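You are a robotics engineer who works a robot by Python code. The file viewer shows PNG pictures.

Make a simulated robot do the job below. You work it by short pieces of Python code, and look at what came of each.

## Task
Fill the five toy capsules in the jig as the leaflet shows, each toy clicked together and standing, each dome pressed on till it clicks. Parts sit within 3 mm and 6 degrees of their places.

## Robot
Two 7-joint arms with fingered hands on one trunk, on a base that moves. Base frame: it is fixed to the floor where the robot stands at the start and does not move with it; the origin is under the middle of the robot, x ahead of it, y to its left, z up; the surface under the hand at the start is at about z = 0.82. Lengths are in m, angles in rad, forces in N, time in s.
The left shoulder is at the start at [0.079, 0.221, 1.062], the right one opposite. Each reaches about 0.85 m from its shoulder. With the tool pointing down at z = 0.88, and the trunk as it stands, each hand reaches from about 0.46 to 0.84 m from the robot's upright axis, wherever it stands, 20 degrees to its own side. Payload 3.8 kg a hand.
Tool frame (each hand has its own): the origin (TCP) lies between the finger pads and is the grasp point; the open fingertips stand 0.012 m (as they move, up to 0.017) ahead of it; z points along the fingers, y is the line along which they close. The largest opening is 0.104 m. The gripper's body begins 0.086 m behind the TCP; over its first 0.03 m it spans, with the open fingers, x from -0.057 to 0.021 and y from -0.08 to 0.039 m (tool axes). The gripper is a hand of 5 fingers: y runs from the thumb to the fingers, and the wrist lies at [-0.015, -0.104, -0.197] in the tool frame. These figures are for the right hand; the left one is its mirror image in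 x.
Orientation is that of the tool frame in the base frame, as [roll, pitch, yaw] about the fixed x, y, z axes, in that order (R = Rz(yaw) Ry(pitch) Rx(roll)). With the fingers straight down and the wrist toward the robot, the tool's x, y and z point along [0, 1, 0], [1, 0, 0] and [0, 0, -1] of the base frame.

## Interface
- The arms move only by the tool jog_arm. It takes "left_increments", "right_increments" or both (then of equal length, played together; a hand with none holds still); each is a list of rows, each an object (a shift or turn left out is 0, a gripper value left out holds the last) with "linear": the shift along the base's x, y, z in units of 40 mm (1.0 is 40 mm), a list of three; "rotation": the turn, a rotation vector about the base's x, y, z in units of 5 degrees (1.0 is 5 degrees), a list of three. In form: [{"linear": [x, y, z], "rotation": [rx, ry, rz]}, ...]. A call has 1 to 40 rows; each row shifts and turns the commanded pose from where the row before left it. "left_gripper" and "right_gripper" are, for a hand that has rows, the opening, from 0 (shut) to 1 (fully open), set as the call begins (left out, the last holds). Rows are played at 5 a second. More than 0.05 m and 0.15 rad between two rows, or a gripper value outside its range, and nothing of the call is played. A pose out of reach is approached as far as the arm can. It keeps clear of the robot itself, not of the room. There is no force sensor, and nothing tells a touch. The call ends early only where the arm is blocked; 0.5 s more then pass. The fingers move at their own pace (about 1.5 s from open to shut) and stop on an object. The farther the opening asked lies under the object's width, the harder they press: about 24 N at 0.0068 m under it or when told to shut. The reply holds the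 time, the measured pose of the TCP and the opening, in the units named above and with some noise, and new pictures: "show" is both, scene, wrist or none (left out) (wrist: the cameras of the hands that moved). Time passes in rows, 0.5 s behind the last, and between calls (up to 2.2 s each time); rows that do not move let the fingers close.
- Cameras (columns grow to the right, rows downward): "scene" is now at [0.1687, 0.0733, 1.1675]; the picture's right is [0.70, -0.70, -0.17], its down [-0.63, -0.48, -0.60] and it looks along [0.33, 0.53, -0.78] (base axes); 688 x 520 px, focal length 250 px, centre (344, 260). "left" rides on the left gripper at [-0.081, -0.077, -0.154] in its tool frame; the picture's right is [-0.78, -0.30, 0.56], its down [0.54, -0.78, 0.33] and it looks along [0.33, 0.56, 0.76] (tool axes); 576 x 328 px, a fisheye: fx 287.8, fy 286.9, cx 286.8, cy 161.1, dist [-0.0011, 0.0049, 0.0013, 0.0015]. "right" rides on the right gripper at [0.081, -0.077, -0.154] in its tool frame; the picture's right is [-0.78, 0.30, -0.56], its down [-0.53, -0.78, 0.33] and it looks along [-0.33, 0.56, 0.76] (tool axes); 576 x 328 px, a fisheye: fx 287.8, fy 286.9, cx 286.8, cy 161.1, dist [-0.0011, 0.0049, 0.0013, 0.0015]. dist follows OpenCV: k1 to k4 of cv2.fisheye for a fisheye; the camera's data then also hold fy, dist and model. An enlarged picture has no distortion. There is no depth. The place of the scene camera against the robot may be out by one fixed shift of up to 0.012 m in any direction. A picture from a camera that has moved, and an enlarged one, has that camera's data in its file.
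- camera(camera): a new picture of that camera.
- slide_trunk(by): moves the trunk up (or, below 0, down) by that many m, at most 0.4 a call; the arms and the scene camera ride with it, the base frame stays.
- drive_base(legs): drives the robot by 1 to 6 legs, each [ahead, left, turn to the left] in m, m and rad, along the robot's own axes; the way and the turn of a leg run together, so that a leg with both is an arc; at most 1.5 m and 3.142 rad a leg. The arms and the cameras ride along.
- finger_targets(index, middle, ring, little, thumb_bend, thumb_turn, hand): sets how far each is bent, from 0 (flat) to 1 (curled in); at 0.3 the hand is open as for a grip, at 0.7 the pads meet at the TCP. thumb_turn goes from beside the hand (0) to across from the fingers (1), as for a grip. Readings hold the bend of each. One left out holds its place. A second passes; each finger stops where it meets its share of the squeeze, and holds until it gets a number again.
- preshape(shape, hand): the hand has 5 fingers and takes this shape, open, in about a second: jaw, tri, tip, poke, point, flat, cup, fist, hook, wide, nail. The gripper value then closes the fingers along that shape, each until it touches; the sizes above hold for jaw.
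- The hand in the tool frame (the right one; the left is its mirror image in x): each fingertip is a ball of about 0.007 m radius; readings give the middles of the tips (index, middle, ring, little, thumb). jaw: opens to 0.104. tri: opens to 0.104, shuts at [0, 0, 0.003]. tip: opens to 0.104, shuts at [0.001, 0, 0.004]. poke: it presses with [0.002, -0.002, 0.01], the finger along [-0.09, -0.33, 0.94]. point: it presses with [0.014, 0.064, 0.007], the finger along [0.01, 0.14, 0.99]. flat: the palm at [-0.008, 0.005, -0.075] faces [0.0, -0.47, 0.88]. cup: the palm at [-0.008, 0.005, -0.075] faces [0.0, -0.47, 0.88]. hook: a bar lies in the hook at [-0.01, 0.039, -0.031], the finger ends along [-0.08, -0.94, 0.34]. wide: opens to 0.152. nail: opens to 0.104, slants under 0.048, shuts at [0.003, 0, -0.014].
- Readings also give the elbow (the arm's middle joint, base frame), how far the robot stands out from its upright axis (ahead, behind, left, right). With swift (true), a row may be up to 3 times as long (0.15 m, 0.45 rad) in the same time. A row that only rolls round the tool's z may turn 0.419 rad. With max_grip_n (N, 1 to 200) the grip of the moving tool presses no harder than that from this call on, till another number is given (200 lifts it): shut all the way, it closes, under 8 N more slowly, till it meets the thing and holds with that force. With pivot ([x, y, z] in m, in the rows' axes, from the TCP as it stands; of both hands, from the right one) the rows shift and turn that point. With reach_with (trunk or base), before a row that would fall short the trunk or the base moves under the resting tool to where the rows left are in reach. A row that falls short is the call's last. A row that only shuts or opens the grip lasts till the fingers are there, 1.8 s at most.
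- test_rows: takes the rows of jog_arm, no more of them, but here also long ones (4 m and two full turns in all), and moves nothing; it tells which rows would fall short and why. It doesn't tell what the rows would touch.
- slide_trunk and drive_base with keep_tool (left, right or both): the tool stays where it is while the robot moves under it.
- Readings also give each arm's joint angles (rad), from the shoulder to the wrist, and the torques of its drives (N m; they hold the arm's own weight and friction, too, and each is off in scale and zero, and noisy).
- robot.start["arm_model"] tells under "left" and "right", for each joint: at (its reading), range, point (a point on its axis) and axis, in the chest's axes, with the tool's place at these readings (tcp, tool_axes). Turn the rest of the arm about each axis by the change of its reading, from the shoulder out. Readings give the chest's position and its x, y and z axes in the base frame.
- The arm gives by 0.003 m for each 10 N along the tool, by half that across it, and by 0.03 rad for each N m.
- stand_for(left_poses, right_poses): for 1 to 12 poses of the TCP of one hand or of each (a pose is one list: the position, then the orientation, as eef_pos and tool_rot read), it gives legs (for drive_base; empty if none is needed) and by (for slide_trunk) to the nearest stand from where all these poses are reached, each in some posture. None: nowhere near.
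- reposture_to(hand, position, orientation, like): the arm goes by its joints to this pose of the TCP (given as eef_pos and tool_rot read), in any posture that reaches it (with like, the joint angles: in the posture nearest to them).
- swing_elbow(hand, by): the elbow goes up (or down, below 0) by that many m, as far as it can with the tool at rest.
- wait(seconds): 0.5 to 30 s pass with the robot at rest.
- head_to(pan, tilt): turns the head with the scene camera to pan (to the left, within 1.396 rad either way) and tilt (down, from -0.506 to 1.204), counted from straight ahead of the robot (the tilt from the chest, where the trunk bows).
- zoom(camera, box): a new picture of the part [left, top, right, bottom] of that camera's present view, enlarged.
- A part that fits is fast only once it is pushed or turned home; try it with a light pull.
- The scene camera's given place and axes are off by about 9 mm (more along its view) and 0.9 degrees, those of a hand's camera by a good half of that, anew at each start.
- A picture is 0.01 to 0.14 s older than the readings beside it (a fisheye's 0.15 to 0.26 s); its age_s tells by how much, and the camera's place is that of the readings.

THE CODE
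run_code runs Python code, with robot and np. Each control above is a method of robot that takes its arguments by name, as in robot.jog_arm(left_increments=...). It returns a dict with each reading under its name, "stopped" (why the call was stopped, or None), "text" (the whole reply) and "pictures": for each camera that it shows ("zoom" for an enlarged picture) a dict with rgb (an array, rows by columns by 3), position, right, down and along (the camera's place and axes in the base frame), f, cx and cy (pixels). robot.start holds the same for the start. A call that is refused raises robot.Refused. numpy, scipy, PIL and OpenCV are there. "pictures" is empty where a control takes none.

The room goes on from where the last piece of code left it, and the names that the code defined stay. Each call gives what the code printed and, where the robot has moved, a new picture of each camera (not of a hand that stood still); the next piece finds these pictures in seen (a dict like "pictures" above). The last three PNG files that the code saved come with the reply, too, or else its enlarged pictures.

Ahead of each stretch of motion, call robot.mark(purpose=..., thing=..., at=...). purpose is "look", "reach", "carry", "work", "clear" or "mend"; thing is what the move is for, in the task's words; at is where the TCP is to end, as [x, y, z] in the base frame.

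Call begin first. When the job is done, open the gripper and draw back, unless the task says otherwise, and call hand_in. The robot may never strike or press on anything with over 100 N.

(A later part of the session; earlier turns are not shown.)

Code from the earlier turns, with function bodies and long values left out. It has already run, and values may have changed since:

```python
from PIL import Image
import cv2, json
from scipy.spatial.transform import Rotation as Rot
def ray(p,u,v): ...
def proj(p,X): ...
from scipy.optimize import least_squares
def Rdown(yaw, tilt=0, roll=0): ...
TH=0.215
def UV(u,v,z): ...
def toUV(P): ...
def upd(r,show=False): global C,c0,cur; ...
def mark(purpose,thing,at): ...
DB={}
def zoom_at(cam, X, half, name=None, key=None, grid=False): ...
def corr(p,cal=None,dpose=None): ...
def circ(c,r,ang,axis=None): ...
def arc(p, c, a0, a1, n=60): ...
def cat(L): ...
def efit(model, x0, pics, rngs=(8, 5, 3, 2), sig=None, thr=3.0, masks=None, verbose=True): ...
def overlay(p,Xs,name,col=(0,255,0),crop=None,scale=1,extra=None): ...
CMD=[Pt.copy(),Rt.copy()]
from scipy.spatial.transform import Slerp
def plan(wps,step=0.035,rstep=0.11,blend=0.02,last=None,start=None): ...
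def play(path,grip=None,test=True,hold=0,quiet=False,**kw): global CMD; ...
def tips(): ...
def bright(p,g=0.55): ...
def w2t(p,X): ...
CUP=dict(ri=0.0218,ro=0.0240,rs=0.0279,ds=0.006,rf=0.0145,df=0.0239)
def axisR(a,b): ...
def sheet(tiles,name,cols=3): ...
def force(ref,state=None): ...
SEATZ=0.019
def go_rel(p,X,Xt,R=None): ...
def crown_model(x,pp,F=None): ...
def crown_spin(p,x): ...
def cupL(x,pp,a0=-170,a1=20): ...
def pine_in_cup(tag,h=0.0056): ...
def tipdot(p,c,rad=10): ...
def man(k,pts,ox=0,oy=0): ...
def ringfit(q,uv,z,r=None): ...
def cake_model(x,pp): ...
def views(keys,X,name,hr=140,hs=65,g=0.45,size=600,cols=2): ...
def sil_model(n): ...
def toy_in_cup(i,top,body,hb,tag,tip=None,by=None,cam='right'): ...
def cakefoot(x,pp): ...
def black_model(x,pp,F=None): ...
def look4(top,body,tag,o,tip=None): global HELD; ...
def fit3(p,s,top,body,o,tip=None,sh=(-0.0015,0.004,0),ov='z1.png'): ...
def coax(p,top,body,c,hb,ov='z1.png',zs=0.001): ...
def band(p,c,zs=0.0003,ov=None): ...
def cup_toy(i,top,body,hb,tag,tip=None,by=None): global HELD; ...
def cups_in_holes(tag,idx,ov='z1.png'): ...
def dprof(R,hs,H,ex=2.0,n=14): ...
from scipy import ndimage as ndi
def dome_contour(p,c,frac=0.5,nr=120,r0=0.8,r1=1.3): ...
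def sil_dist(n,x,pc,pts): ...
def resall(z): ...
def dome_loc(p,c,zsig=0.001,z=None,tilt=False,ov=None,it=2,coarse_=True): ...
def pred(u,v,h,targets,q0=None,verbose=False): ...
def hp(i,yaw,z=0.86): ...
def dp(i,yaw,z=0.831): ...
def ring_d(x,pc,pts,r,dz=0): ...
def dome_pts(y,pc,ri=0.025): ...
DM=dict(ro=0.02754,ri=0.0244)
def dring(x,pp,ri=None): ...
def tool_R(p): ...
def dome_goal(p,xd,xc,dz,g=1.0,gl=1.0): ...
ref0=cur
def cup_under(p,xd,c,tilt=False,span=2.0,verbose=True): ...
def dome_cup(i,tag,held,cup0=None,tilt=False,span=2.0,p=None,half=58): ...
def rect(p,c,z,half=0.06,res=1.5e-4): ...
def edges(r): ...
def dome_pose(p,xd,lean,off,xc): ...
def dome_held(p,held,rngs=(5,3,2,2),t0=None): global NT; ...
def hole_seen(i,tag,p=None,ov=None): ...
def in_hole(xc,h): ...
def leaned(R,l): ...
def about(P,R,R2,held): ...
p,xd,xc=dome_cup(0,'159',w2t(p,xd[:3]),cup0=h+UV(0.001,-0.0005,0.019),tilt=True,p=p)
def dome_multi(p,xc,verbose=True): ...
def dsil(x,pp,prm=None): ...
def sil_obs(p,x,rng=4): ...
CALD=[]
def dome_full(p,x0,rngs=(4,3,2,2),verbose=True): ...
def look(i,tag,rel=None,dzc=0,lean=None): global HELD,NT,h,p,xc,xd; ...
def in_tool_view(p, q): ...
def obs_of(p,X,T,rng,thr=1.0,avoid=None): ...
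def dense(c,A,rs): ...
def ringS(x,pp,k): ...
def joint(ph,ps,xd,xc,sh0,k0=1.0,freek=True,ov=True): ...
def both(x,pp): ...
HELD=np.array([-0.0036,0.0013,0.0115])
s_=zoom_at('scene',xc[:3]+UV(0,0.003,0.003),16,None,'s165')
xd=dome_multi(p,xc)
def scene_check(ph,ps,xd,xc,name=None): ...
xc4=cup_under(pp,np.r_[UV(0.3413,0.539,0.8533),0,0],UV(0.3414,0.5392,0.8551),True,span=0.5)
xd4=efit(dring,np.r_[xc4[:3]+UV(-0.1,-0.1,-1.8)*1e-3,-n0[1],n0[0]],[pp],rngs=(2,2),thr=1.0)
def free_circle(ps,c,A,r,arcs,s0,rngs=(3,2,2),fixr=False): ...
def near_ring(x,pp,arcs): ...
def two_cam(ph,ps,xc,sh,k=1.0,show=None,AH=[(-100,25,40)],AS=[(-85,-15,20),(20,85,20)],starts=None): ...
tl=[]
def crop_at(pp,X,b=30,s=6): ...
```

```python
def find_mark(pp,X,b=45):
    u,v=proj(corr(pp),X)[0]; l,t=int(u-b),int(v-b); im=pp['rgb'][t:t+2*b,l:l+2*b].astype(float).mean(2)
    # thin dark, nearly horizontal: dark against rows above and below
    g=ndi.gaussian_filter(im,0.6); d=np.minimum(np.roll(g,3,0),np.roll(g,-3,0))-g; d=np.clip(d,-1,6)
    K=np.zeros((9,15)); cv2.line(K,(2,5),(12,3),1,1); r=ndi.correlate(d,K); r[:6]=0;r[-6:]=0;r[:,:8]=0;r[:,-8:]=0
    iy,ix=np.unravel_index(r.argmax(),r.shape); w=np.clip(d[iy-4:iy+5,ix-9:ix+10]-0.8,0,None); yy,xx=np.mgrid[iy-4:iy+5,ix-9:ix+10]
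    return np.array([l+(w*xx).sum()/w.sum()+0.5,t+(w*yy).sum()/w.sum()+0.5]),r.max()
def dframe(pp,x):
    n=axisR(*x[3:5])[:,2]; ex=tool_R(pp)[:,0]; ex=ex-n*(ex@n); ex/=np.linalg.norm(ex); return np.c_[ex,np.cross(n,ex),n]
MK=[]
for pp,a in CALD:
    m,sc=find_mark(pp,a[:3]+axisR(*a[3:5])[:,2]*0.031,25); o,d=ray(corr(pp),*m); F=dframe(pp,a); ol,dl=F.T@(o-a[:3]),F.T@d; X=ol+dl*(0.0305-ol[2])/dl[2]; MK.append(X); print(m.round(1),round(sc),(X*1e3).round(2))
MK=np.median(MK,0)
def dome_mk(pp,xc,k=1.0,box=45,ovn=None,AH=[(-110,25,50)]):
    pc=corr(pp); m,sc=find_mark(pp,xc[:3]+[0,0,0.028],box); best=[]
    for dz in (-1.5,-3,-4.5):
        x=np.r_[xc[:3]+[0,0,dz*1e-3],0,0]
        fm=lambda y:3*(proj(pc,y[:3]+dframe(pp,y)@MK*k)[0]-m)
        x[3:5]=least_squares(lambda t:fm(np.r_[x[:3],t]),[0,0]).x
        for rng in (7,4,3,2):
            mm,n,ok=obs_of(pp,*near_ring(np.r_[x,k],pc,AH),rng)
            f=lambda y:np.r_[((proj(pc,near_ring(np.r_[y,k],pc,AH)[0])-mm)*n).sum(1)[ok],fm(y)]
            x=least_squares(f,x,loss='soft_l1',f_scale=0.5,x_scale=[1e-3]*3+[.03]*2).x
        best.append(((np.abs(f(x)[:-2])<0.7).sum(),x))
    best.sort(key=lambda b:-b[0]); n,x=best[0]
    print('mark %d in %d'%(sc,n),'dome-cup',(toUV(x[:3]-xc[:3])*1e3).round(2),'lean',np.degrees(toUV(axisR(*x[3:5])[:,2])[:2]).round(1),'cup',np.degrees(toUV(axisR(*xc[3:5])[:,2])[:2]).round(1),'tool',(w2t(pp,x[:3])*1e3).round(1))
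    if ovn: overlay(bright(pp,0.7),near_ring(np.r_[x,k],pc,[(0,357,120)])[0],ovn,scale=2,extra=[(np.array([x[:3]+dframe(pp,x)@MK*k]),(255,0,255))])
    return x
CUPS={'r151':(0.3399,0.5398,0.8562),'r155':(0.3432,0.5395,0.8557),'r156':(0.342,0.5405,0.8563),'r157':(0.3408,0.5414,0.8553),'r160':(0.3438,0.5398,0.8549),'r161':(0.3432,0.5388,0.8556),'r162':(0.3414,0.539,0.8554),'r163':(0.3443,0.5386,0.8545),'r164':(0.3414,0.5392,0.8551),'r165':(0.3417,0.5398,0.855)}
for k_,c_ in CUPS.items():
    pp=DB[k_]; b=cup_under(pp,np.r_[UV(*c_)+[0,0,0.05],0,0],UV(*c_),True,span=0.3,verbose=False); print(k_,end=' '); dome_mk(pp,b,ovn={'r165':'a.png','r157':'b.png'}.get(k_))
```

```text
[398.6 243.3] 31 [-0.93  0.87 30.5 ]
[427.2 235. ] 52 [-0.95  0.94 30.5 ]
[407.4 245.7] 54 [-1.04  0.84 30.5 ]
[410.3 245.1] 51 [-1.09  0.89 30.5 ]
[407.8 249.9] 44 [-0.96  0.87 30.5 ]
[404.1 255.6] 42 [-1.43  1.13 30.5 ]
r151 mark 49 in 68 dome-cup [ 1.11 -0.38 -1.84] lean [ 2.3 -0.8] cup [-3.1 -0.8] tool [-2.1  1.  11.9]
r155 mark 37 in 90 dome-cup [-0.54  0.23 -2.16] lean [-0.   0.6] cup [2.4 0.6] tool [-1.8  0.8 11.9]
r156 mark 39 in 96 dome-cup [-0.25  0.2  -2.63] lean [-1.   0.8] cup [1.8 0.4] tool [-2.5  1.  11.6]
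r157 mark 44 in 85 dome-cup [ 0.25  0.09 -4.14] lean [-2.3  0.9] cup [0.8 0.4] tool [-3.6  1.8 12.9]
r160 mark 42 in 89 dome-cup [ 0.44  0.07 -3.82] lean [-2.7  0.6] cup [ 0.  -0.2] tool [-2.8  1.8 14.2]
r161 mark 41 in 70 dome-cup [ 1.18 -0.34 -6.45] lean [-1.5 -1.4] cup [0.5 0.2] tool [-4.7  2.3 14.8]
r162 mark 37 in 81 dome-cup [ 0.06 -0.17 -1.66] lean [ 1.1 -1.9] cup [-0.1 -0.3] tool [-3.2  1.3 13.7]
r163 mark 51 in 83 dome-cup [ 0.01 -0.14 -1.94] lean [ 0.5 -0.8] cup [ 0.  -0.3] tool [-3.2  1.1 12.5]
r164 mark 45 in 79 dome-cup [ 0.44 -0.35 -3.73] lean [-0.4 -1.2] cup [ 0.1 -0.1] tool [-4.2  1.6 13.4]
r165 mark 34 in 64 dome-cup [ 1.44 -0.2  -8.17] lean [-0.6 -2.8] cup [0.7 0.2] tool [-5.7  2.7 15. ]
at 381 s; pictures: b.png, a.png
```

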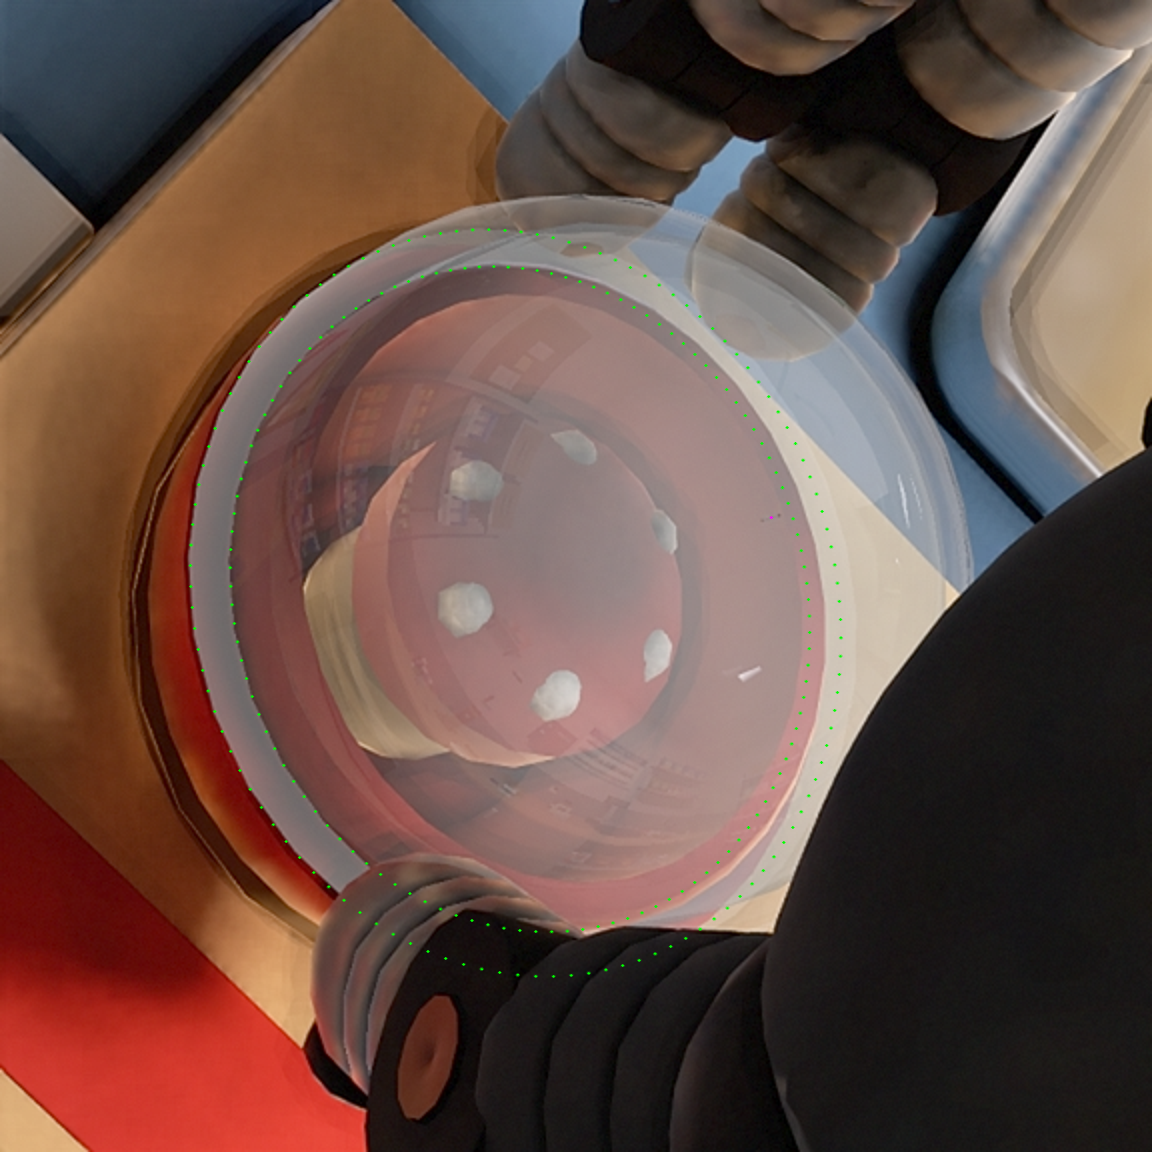

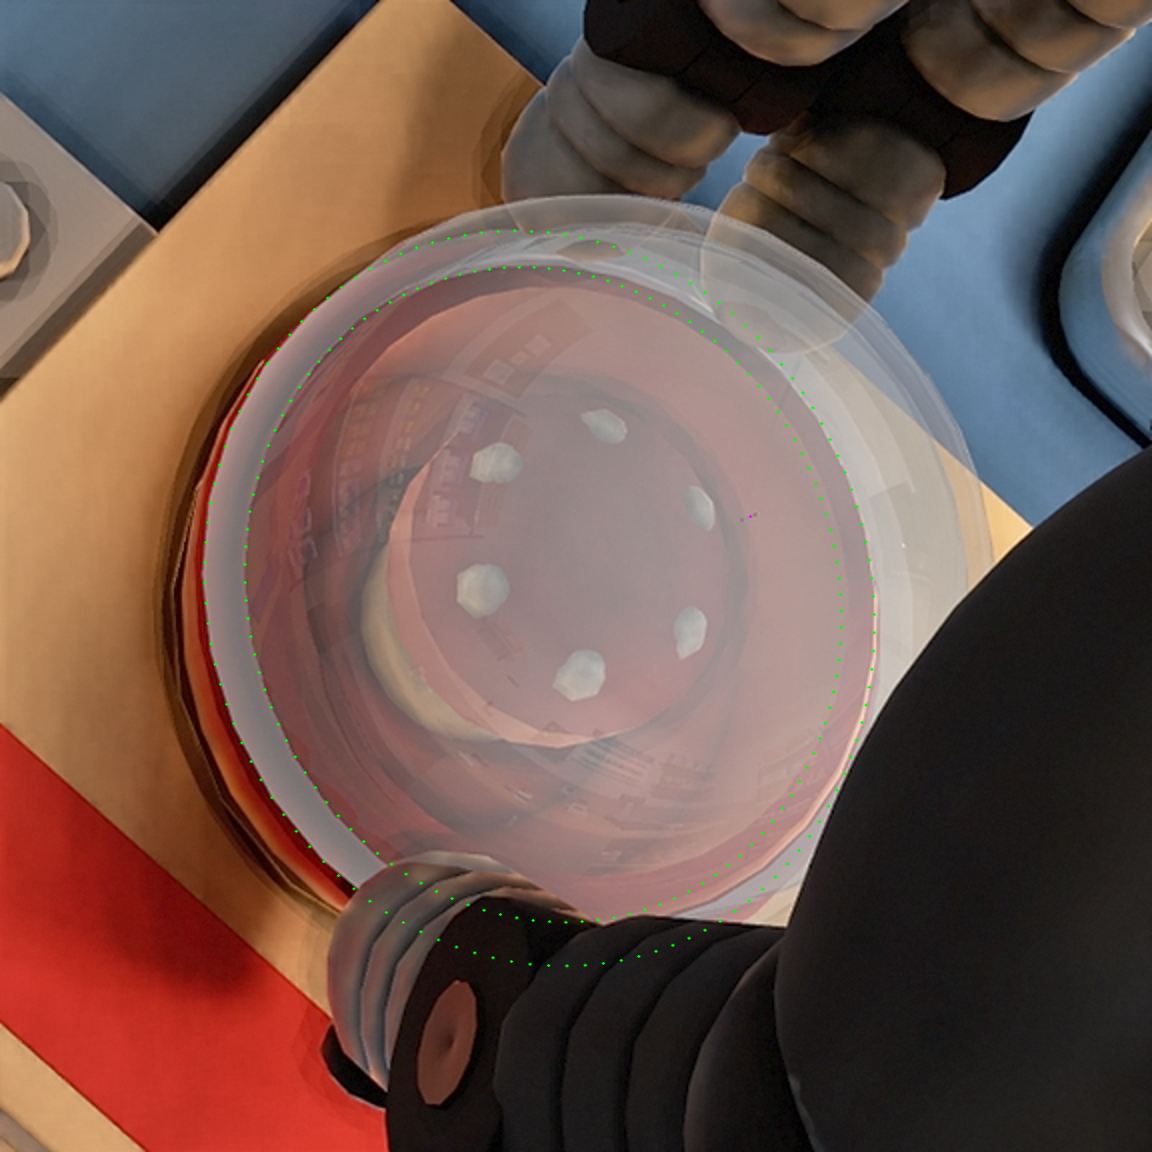

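```python
P0,R0=CMD[0].copy(),CMD[1].copy()
path=[(P0+UV(-0.2*dz,-0.12*dz,-dz)*1e-3,R0) for dz in (1.7,3.4,5)]
play(path,hold=2); force(ref0); tips()
def seam(i,tag,xc0):
    global p,s_,xc
    p=zoom_at('right',xc0[:3],52,None,'r'+tag); xc=cup_under(p,np.r_[xc0[:3]+[0,0,0.05],0,0],xc0[:3],True,span=1.5)
    Image.fromarray(bright(p,0.7)['rgb']).resize((864,864),Image.BICUBIC).save('a.png')
    s_=zoom_at('scene',xc[:3]+UV(0,0.003,0.003),16,None,'s'+tag); Image.fromarray(bright(s_,0.7)['rgb']).resize((1032,780),Image.BICUBIC).save('b.png')
seam(0,'166',xc)
```

```text
t 382.1 cmd [0.335  0.5358 0.8451] rd-cmd [ 4.1  6.2 16.6] cam-cmd [ 5.   6.3 17.3] rot [ 25. -23.  -9.] [ 26. -23. -14.] w 0.0423
dtau [-15.78  -0.15 -14.08  -0.65   4.3   -0.93  -0.25] force on hand N [ 6.1 -3.8 32.7]
tips [[8.5, 27.6, 3.2], [-7.9, 29.7, 1.1], [-1.1, -29.7, 3.0]] bend [0.54, 0.54, 1.0, 1.0, 0.57, 1.0]
cup in 115/180 uv [0.3417 0.5403 0.8554] tool [-3.5   1.23  6.37] lean [-0.  -0.1]
at 382 s; pictures: scene, a.png, b.png
```

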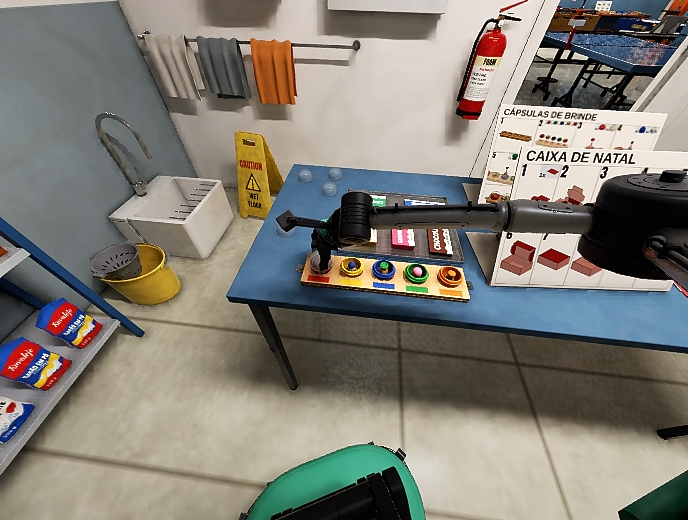

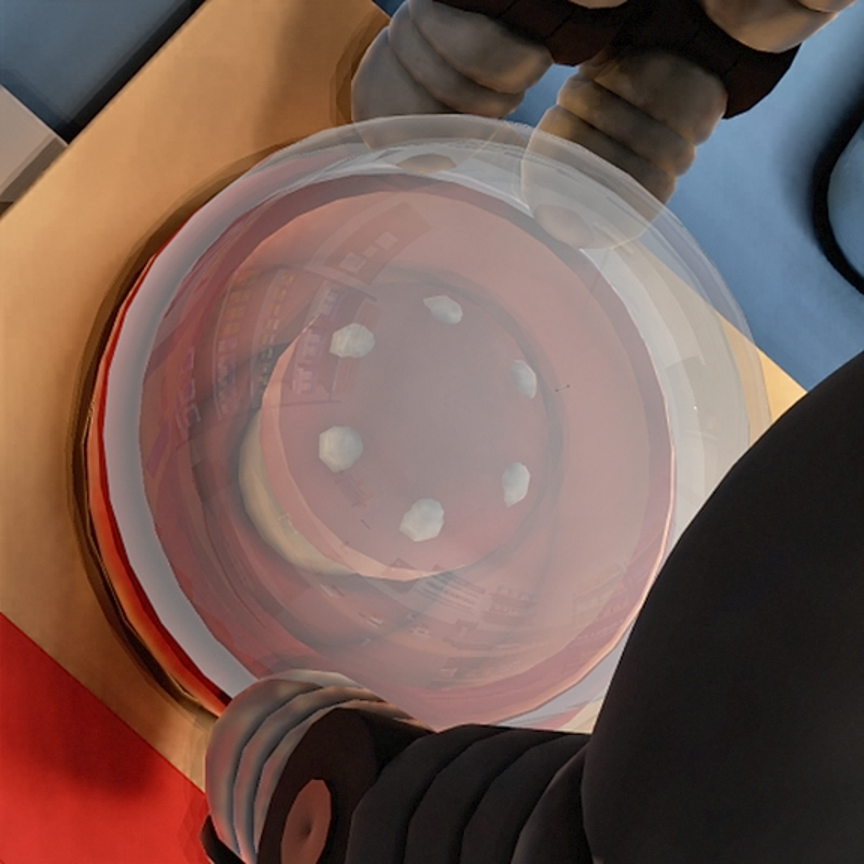

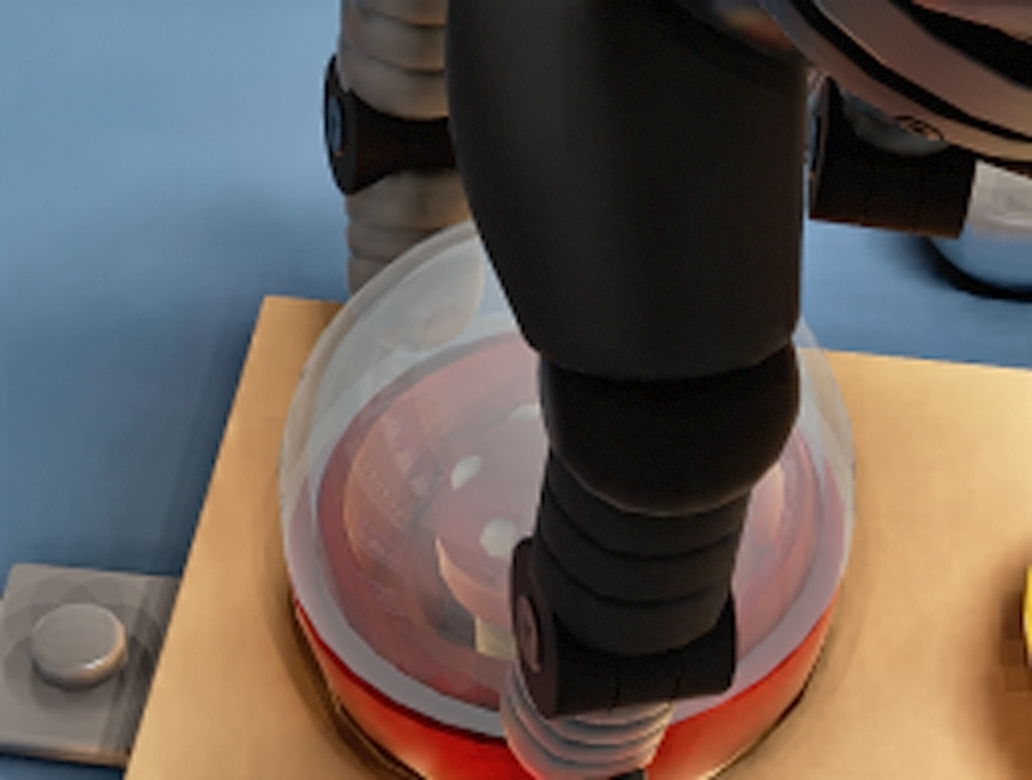

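```python
L162=DB['r162']['state']['cmd']; P0,R0=CMD[0].copy(),CMD[1].copy()
sl=Slerp([0,1],Rot.from_matrix([R0,L162[1]])); R1=sl(0.9).as_matrix()
P1=about(L162[0]+UV(-0.0004,0.0002,-0.0006),L162[1],R1,HELD)[0]
path=[(P0+(P1-P0)*t,sl(0.9*min(1,t*1.2)).as_matrix()) for t in (0.25,0.5,0.72,0.87,1.0)]
play(path,hold=2,grip=0.036,max_grip_n=14); force(ref0); tips()
h=hole_seen(0,'167')
def seam(i,tag,c,zs=(0,0.002,0.004)):
    global p,s_,xc
    p=zoom_at('right',c[:3]+[0,0,0.003],54,None,'r'+tag); c_=[]
    for dz in zs:
        x=cup_under(p,np.r_[c[:3]+[0,0,0.05],0,0],c[:3]+[0,0,dz],True,span=1.5); c_.append((cup_under.n if hasattr(cup_under,'n') else 0,x))
    Image.fromarray(bright(p,0.7)['rgb']).resize((864,864),Image.BICUBIC).save('a.png')
    s_=zoom_at('scene',c[:3]+UV(0,0.003,0.003),16,None,'s'+tag); Image.fromarray(bright(s_,0.7)['rgb']).resize((1032,780),Image.BICUBIC).save('b.png')
    return [x for _,x in c_]
for x in seam(0,'167',h+[0,0,SEATZ]): in_hole(x,h)
```

```text
t 383.6 cmd [0.3385 0.5396 0.8673] rd-cmd [1.3 1.9 0.5] cam-cmd [1.7 0.1 0.8] rot [ 11.   0. -10.] [10.  2. -8.] w 0.0434
dtau [ 0.15 -0.37  0.28 -0.32  0.13  0.14 -0.04] force on hand N [-0.  -0.3  0.4]
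tips [[9.3, 29.4, 4.1], [-8.7, 31.9, 3.9], [0.3, -29.4, 3.2]] bend [0.53, 0.52, 1.0, 1.0, 0.55, 1.0]
jig n 43 med 0.14 shift [ 1.1 -1.2  0.2] rot [0.1 0.1 2.2]
cup in 126/180 uv [0.3416 0.5379 0.8555] tool [-3.37  1.01 12.22] lean [ 0.  -0.2]
cup in 121/180 uv [0.3416 0.538  0.8556] tool [-3.34  0.98 12.16] lean [-0.  -0.3]
cup in 78/180 uv [0.3405 0.5382 0.8585] tool [-2.46 -0.03  9.36] lean [-0.2  1.3]
cup rim - hole [-0.  -0.8 18.8] cup base - hole [-0.  -0.8]
cup rim - hole [-0.1 -0.8 18.9] cup base - hole [-0.1 -0.7]
cup rim - hole [-1.2 -0.5 21.8] cup base - hole [-1.1 -1.1]
at 384 s; pictures: scene, right, a.png, b.png
```

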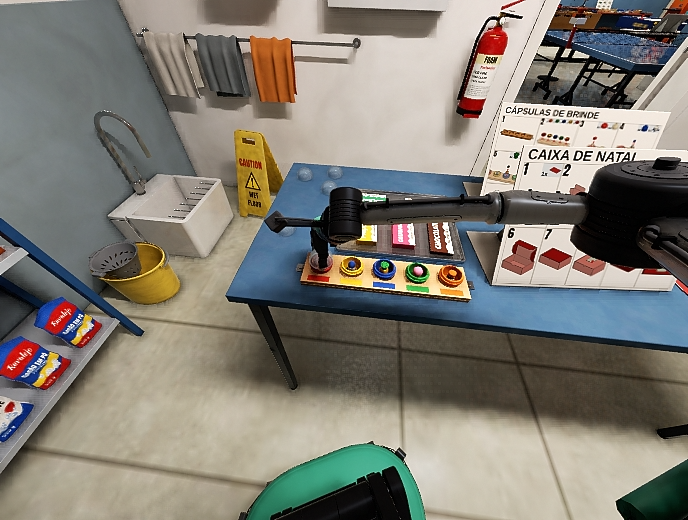

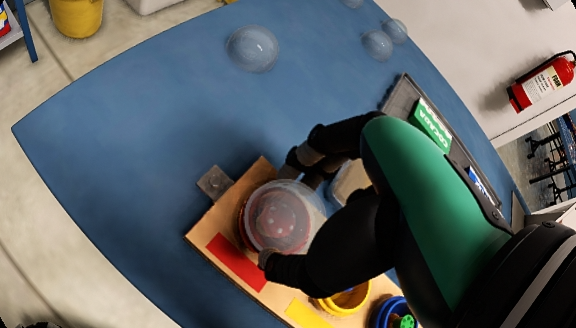

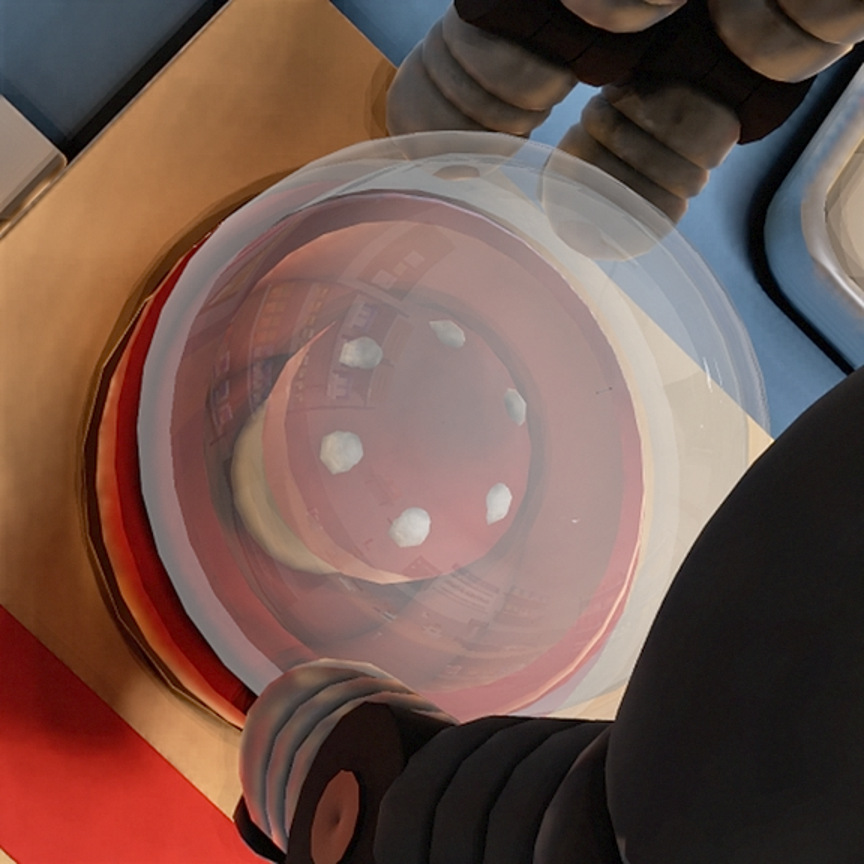

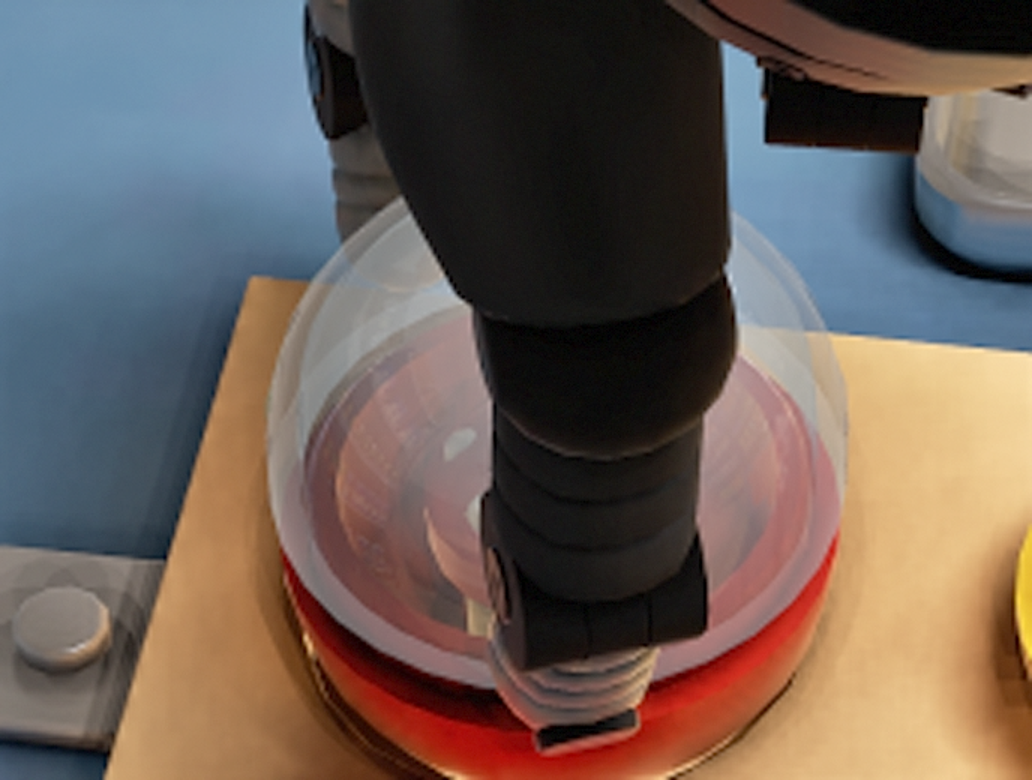

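```python
P0,R0=CMD[0].copy(),CMD[1].copy(); Rp=Rdown(TH+0.3)
print('hand lean',np.degrees(toUV(-R0[:,2])[:2]).round(1))
xc=cup_under(p,np.r_[h+[0,0,0.08],0,0],h+[0,0,SEATZ],True,span=1.0)
Ptop=go_rel(p,xc[:3]+[0,0,0.0317],[0,-0.0005,0.016],Rp)
mark('mend','dome on the red cup',Ptop-[0,0,0.02])
play([(P0+UV(0,0.0002,-0.0012),R0)],hold=1,quiet=True)
play([],grip=0.068,hold=2,max_grip_n=200,quiet=True)
Pm=about(CMD[0]+[0,0,0.012],R0,Slerp([0,1],Rot.from_matrix([R0,Rp]))(0.3).as_matrix(),HELD)
play(plan([Pm,(Ptop,Rp)],step=0.014),hold=2); tips()
h=hole_seen(0,'168'); X=seam(0,'168',h+[0,0,SEATZ],zs=(0,)); xc=X[0]; in_hole(xc,h)
```

```text
hand lean [ 2.5 -4.9]
cup in 130/180 uv [0.3416 0.5379 0.8555] tool [-3.38  1.02 12.25] lean [-0.  -0.2]
t 387.3 cmd [0.3404 0.5381 0.9025] rd-cmd [2.9 1.9 0.5] cam-cmd [ 3.   1.1 -0.7] rot [ 7.  1. -7.] [  7.  -0. -11.] w 0.0697
tips [[8.5, 40.8, 4.4], [-8.7, 40.4, 3.7], [0.6, -42.1, 2.8]] bend [0.43, 0.44, 0.95, 0.96, 0.43, 0.99]
jig n 75 med 0.24 shift [ 1.3  0.4 -0.6] rot [ 0.1  8.1 -0. ]
cup in 138/180 uv [0.3422 0.54   0.8544] tool [ 0.83 -1.05 47.4 ] lean [-0.2 -0.3]
cup rim - hole [ 0.4 -0.3 18.4] cup base - hole [ 0.5 -0.2]
at 387 s; pictures: scene, right, a.png, b.png
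```

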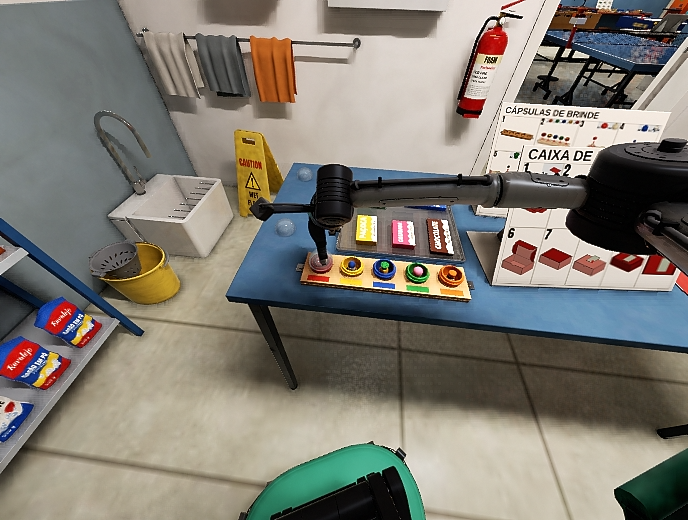

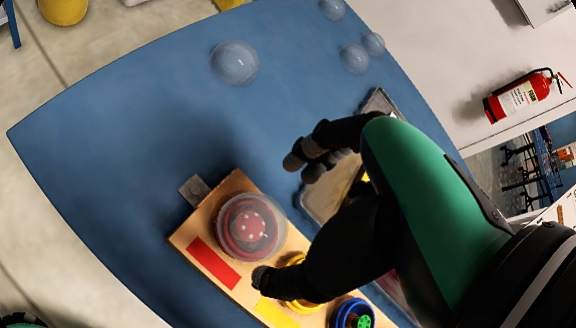

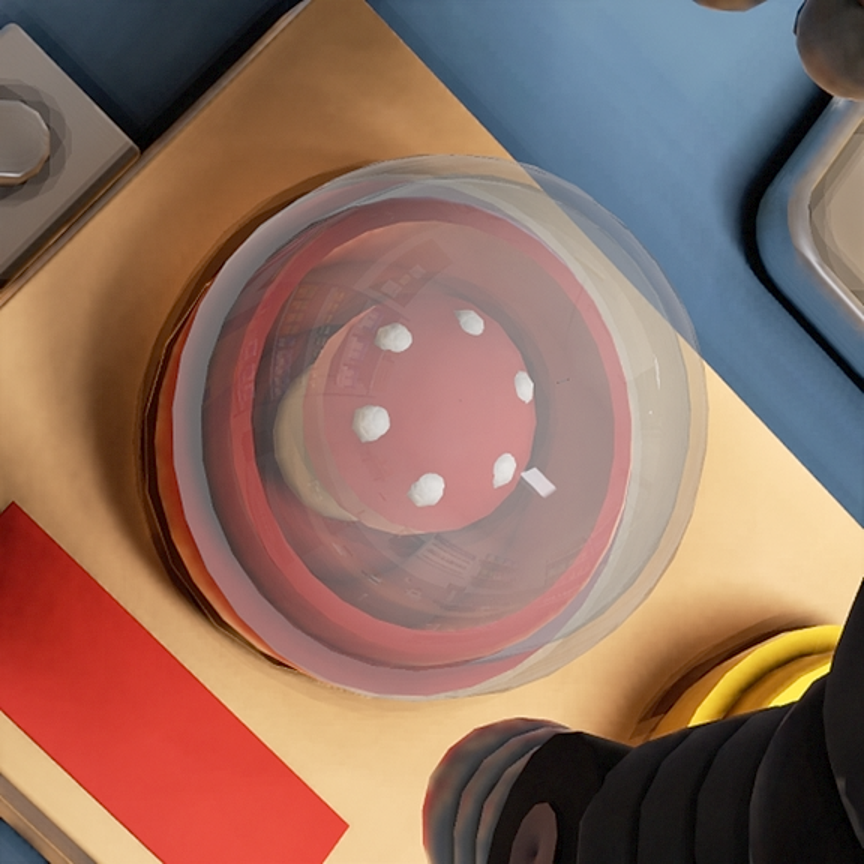

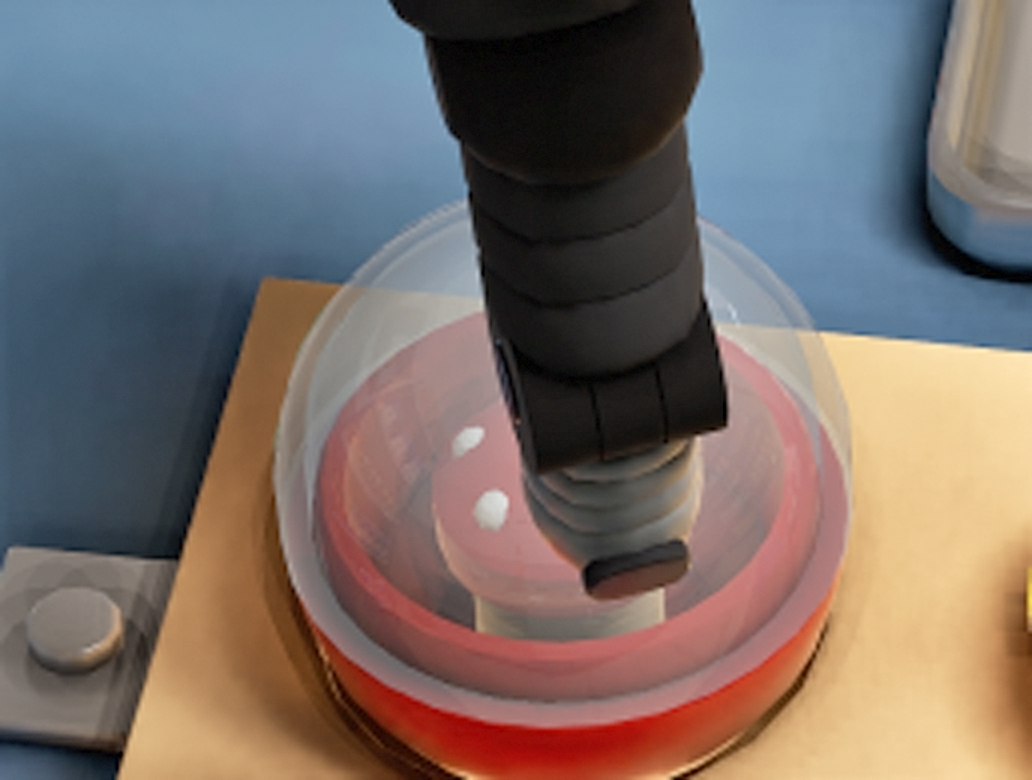

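```python
def scene_shift(ps,xc):
    pcs=corr(ps); A=axisR(*xc[3:5]); f=lambda y,pp:circ(xc[:3]+y[0]*pcs['right']+y[1]*pcs['down']+0.0012*pcs['along'],CUP['ri'],arc(pcs,xc[:3],0,355,72),A); best=[]
    for a in np.arange(-5,0.1,0.7):
        for b in np.arange(-2.8,2.9,0.7):
            y=efit(f,np.array([a,b])*1e-3,[ps],rngs=(3,2),thr=1.5,verbose=False); e=np.concatenate([((proj(pcs,f(y,pcs)[0])-mm)*n).sum(1)[ok] for mm,n,ok in efit.obs]); best.append(((np.abs(e)<0.7).sum(),y))
    best.sort(key=lambda b:-b[0]); print('scene shift',best[0][0],(best[0][1]*1e3).round(2)); return best[0][1]*1e3
sh=scene_shift(s_,xc)
for k in (1.0,1.006,1.012): x2=two_cam(p,s_,xc,sh,k,show=(k==1.006),AH=[(-95,95,60)],AS=[(-95,95,60)],starts=[(0,0),(-.06,.04),(-.04,0),(0,.04),(-0.08,0.05)])
```

```text
scene shift 44 [-2.28 -0.14]
k 1.0 [np.int64(91), np.int64(58)] dome-cup [-0.35  0.51 -5.06] lean [-0.2 -2.3] tool [ 1.4 -1.3 52.5]
k 1.0 [np.int64(84), np.int64(55)] dome-cup [-0.38  0.48 -3.64] lean [-3.  -0.1] tool [ 1.4 -1.3 51. ]
k 1.006 [np.int64(95), np.int64(66)] dome-cup [-0.11  0.28 -5.27] lean [-0.  -1.5] tool [ 1.1 -1.1 52.7]
k 1.006 [np.int64(81), np.int64(63)] dome-cup [-0.27  0.43 -2.41] lean [-5.7  1.2] tool [ 1.3 -1.2 49.8]
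k 1.012 [np.int64(98), np.int64(69)] dome-cup [-0.14  0.14 -5.01] lean [ 0.1 -1.1] tool [ 1.  -1.2 52.4]
k 1.012 [np.int64(110), np.int64(43)] dome-cup [-0.44  0.18 -3.93] lean [0.2 0.3] tool [ 1.1 -1.4 51.3]
at 387 s; pictures: a.png, b.png
```

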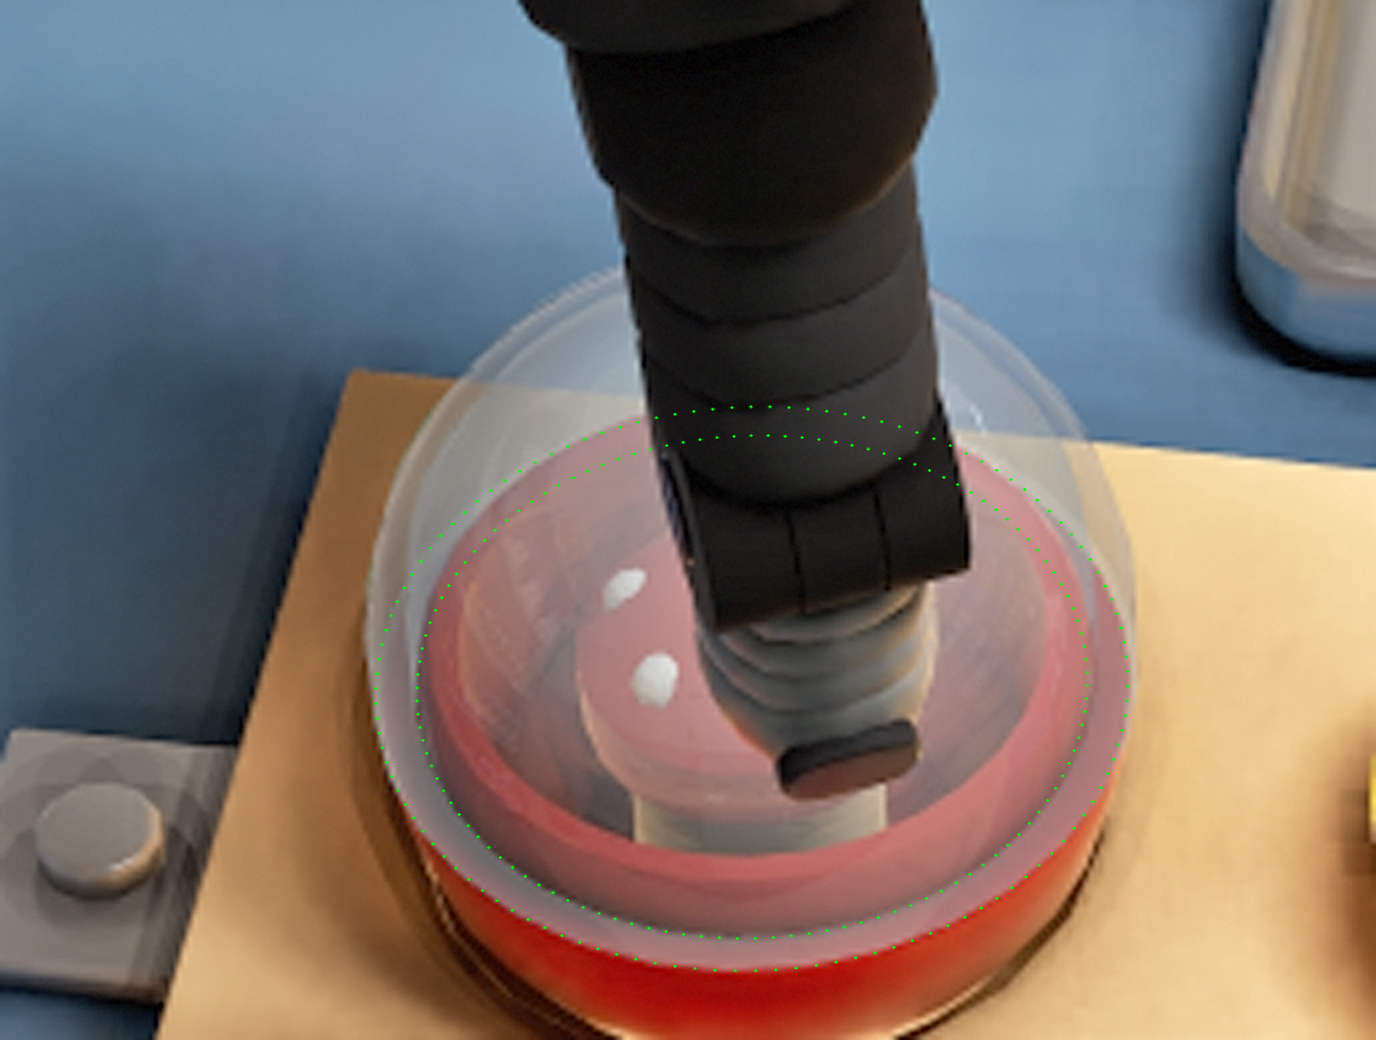

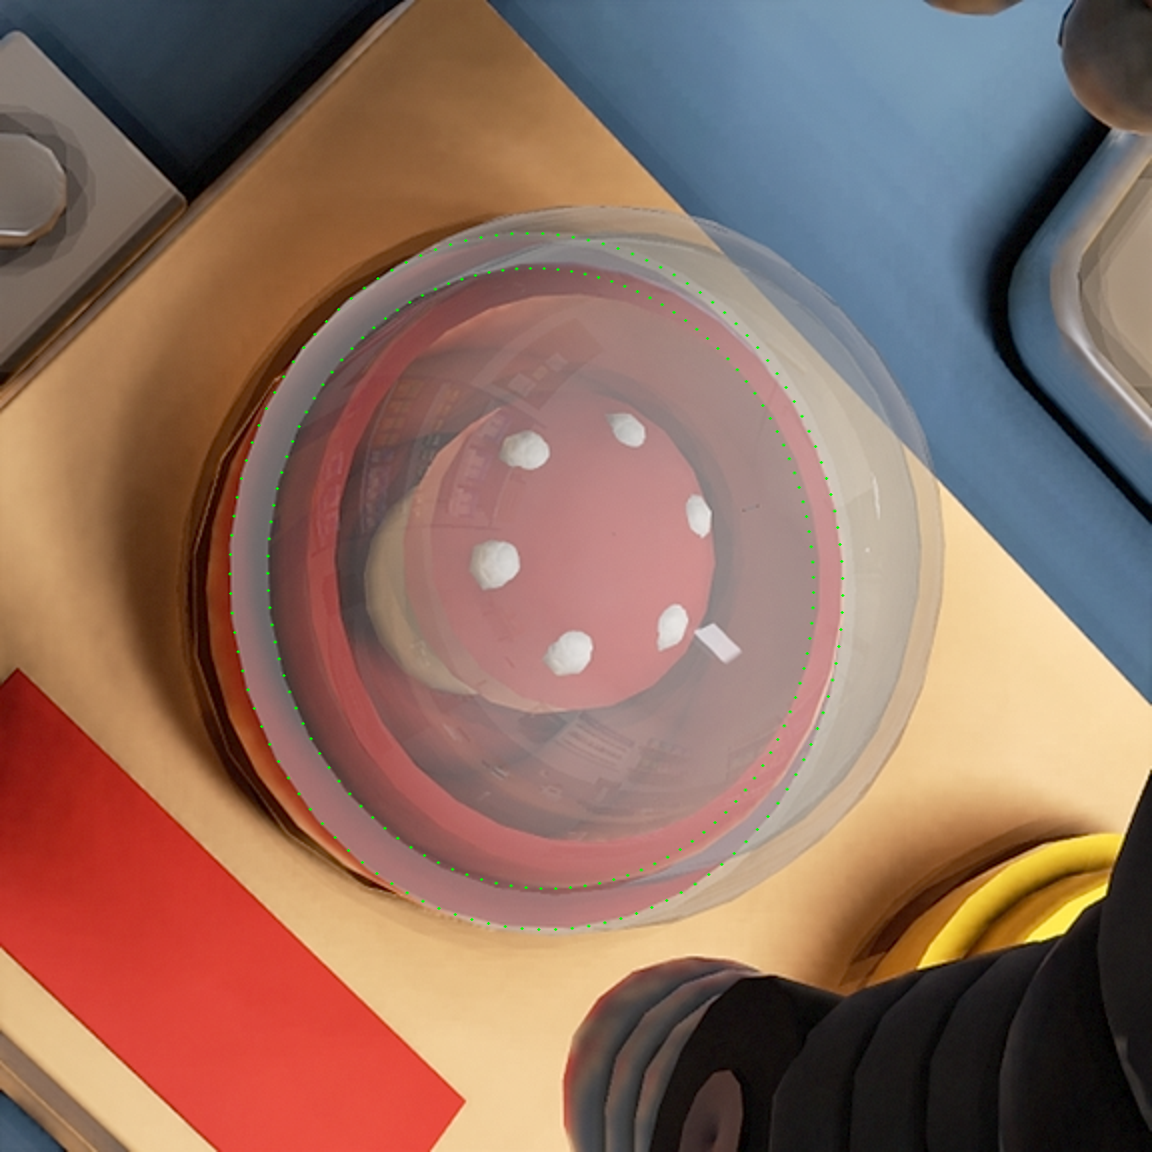

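```python
R0=CMD[1].copy()
Pa=go_rel(p,xc[:3]+[0,0,0.0285],[-0.0004,0.0004,0.0150],R0)
mark('work','dome on the red cup',Pa-[0,0,0.008])
ref2=cur
play([(CMD[0]+(Pa-CMD[0])*t,R0) for t in (0.05,0.15,0.35,0.65,1.0)],grip=0.0,hold=1,max_grip_n=200); tips(); ref2=cur
def press_uv(Pa,R,z0,zs): return [(Pa+UV(-0.2*max(0,z-z0),-0.14*max(0,z-z0),-z)*1e-3,R) for z in zs]
play(press_uv(Pa,R0,5,(3,6,10,14,18,21,23)),hold=2); force(ref2); tips()
h=hole_seen(0,'169'); X=seam(0,'169',h+[0,0,SEATZ],zs=(0,)); xc=X[0]; in_hole(xc,h)
```

```text
t 391.2 cmd [0.3387 0.5391 0.8986] rd-cmd [1.7 1.8 0.3] cam-cmd [1.5 1.6 0.3] rot [ 7.  2. -7.] [ 6.  1. -9.] w 0.0
tips [[7.0, 2.5, 4.0], [-9.9, 2.2, 2.1], [-1.3, -3.4, 2.0]] bend [0.71, 0.72, 1.0, 1.0, 0.72, 1.0]
t 393.2 cmd [0.3351 0.5366 0.8756] rd-cmd [ 4.   4.8 16. ] cam-cmd [ 5.   3.3 15. ] rot [ 26. -15.  -8.] [ 26. -14.  -9.] w 0.0
dtau [-14.34  -0.07 -13.42  -0.22   4.59  -0.55  -0.32] force on hand N [ 5.5  0.4 31.1]
tips [[6.6, 1.0, 2.8], [-9.9, 2.2, 2.1], [-1.3, -3.4, 2.0]] bend [0.71, 0.72, 1.0, 1.0, 0.73, 1.0]
jig n 67 med 0.28 shift [ 1.7 -1.2 -0.4] rot [-0.3  0.5  1.6]
cup in 107/180 uv [0.3417 0.5384 0.8542] tool [-2.47  0.18 36.42] lean [-1.1  0.2]
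cup rim - hole [-0.5 -0.3 18.1] cup base - hole [-0.  -0.4]
at 393 s; pictures: scene, right, a.png, b.png
```

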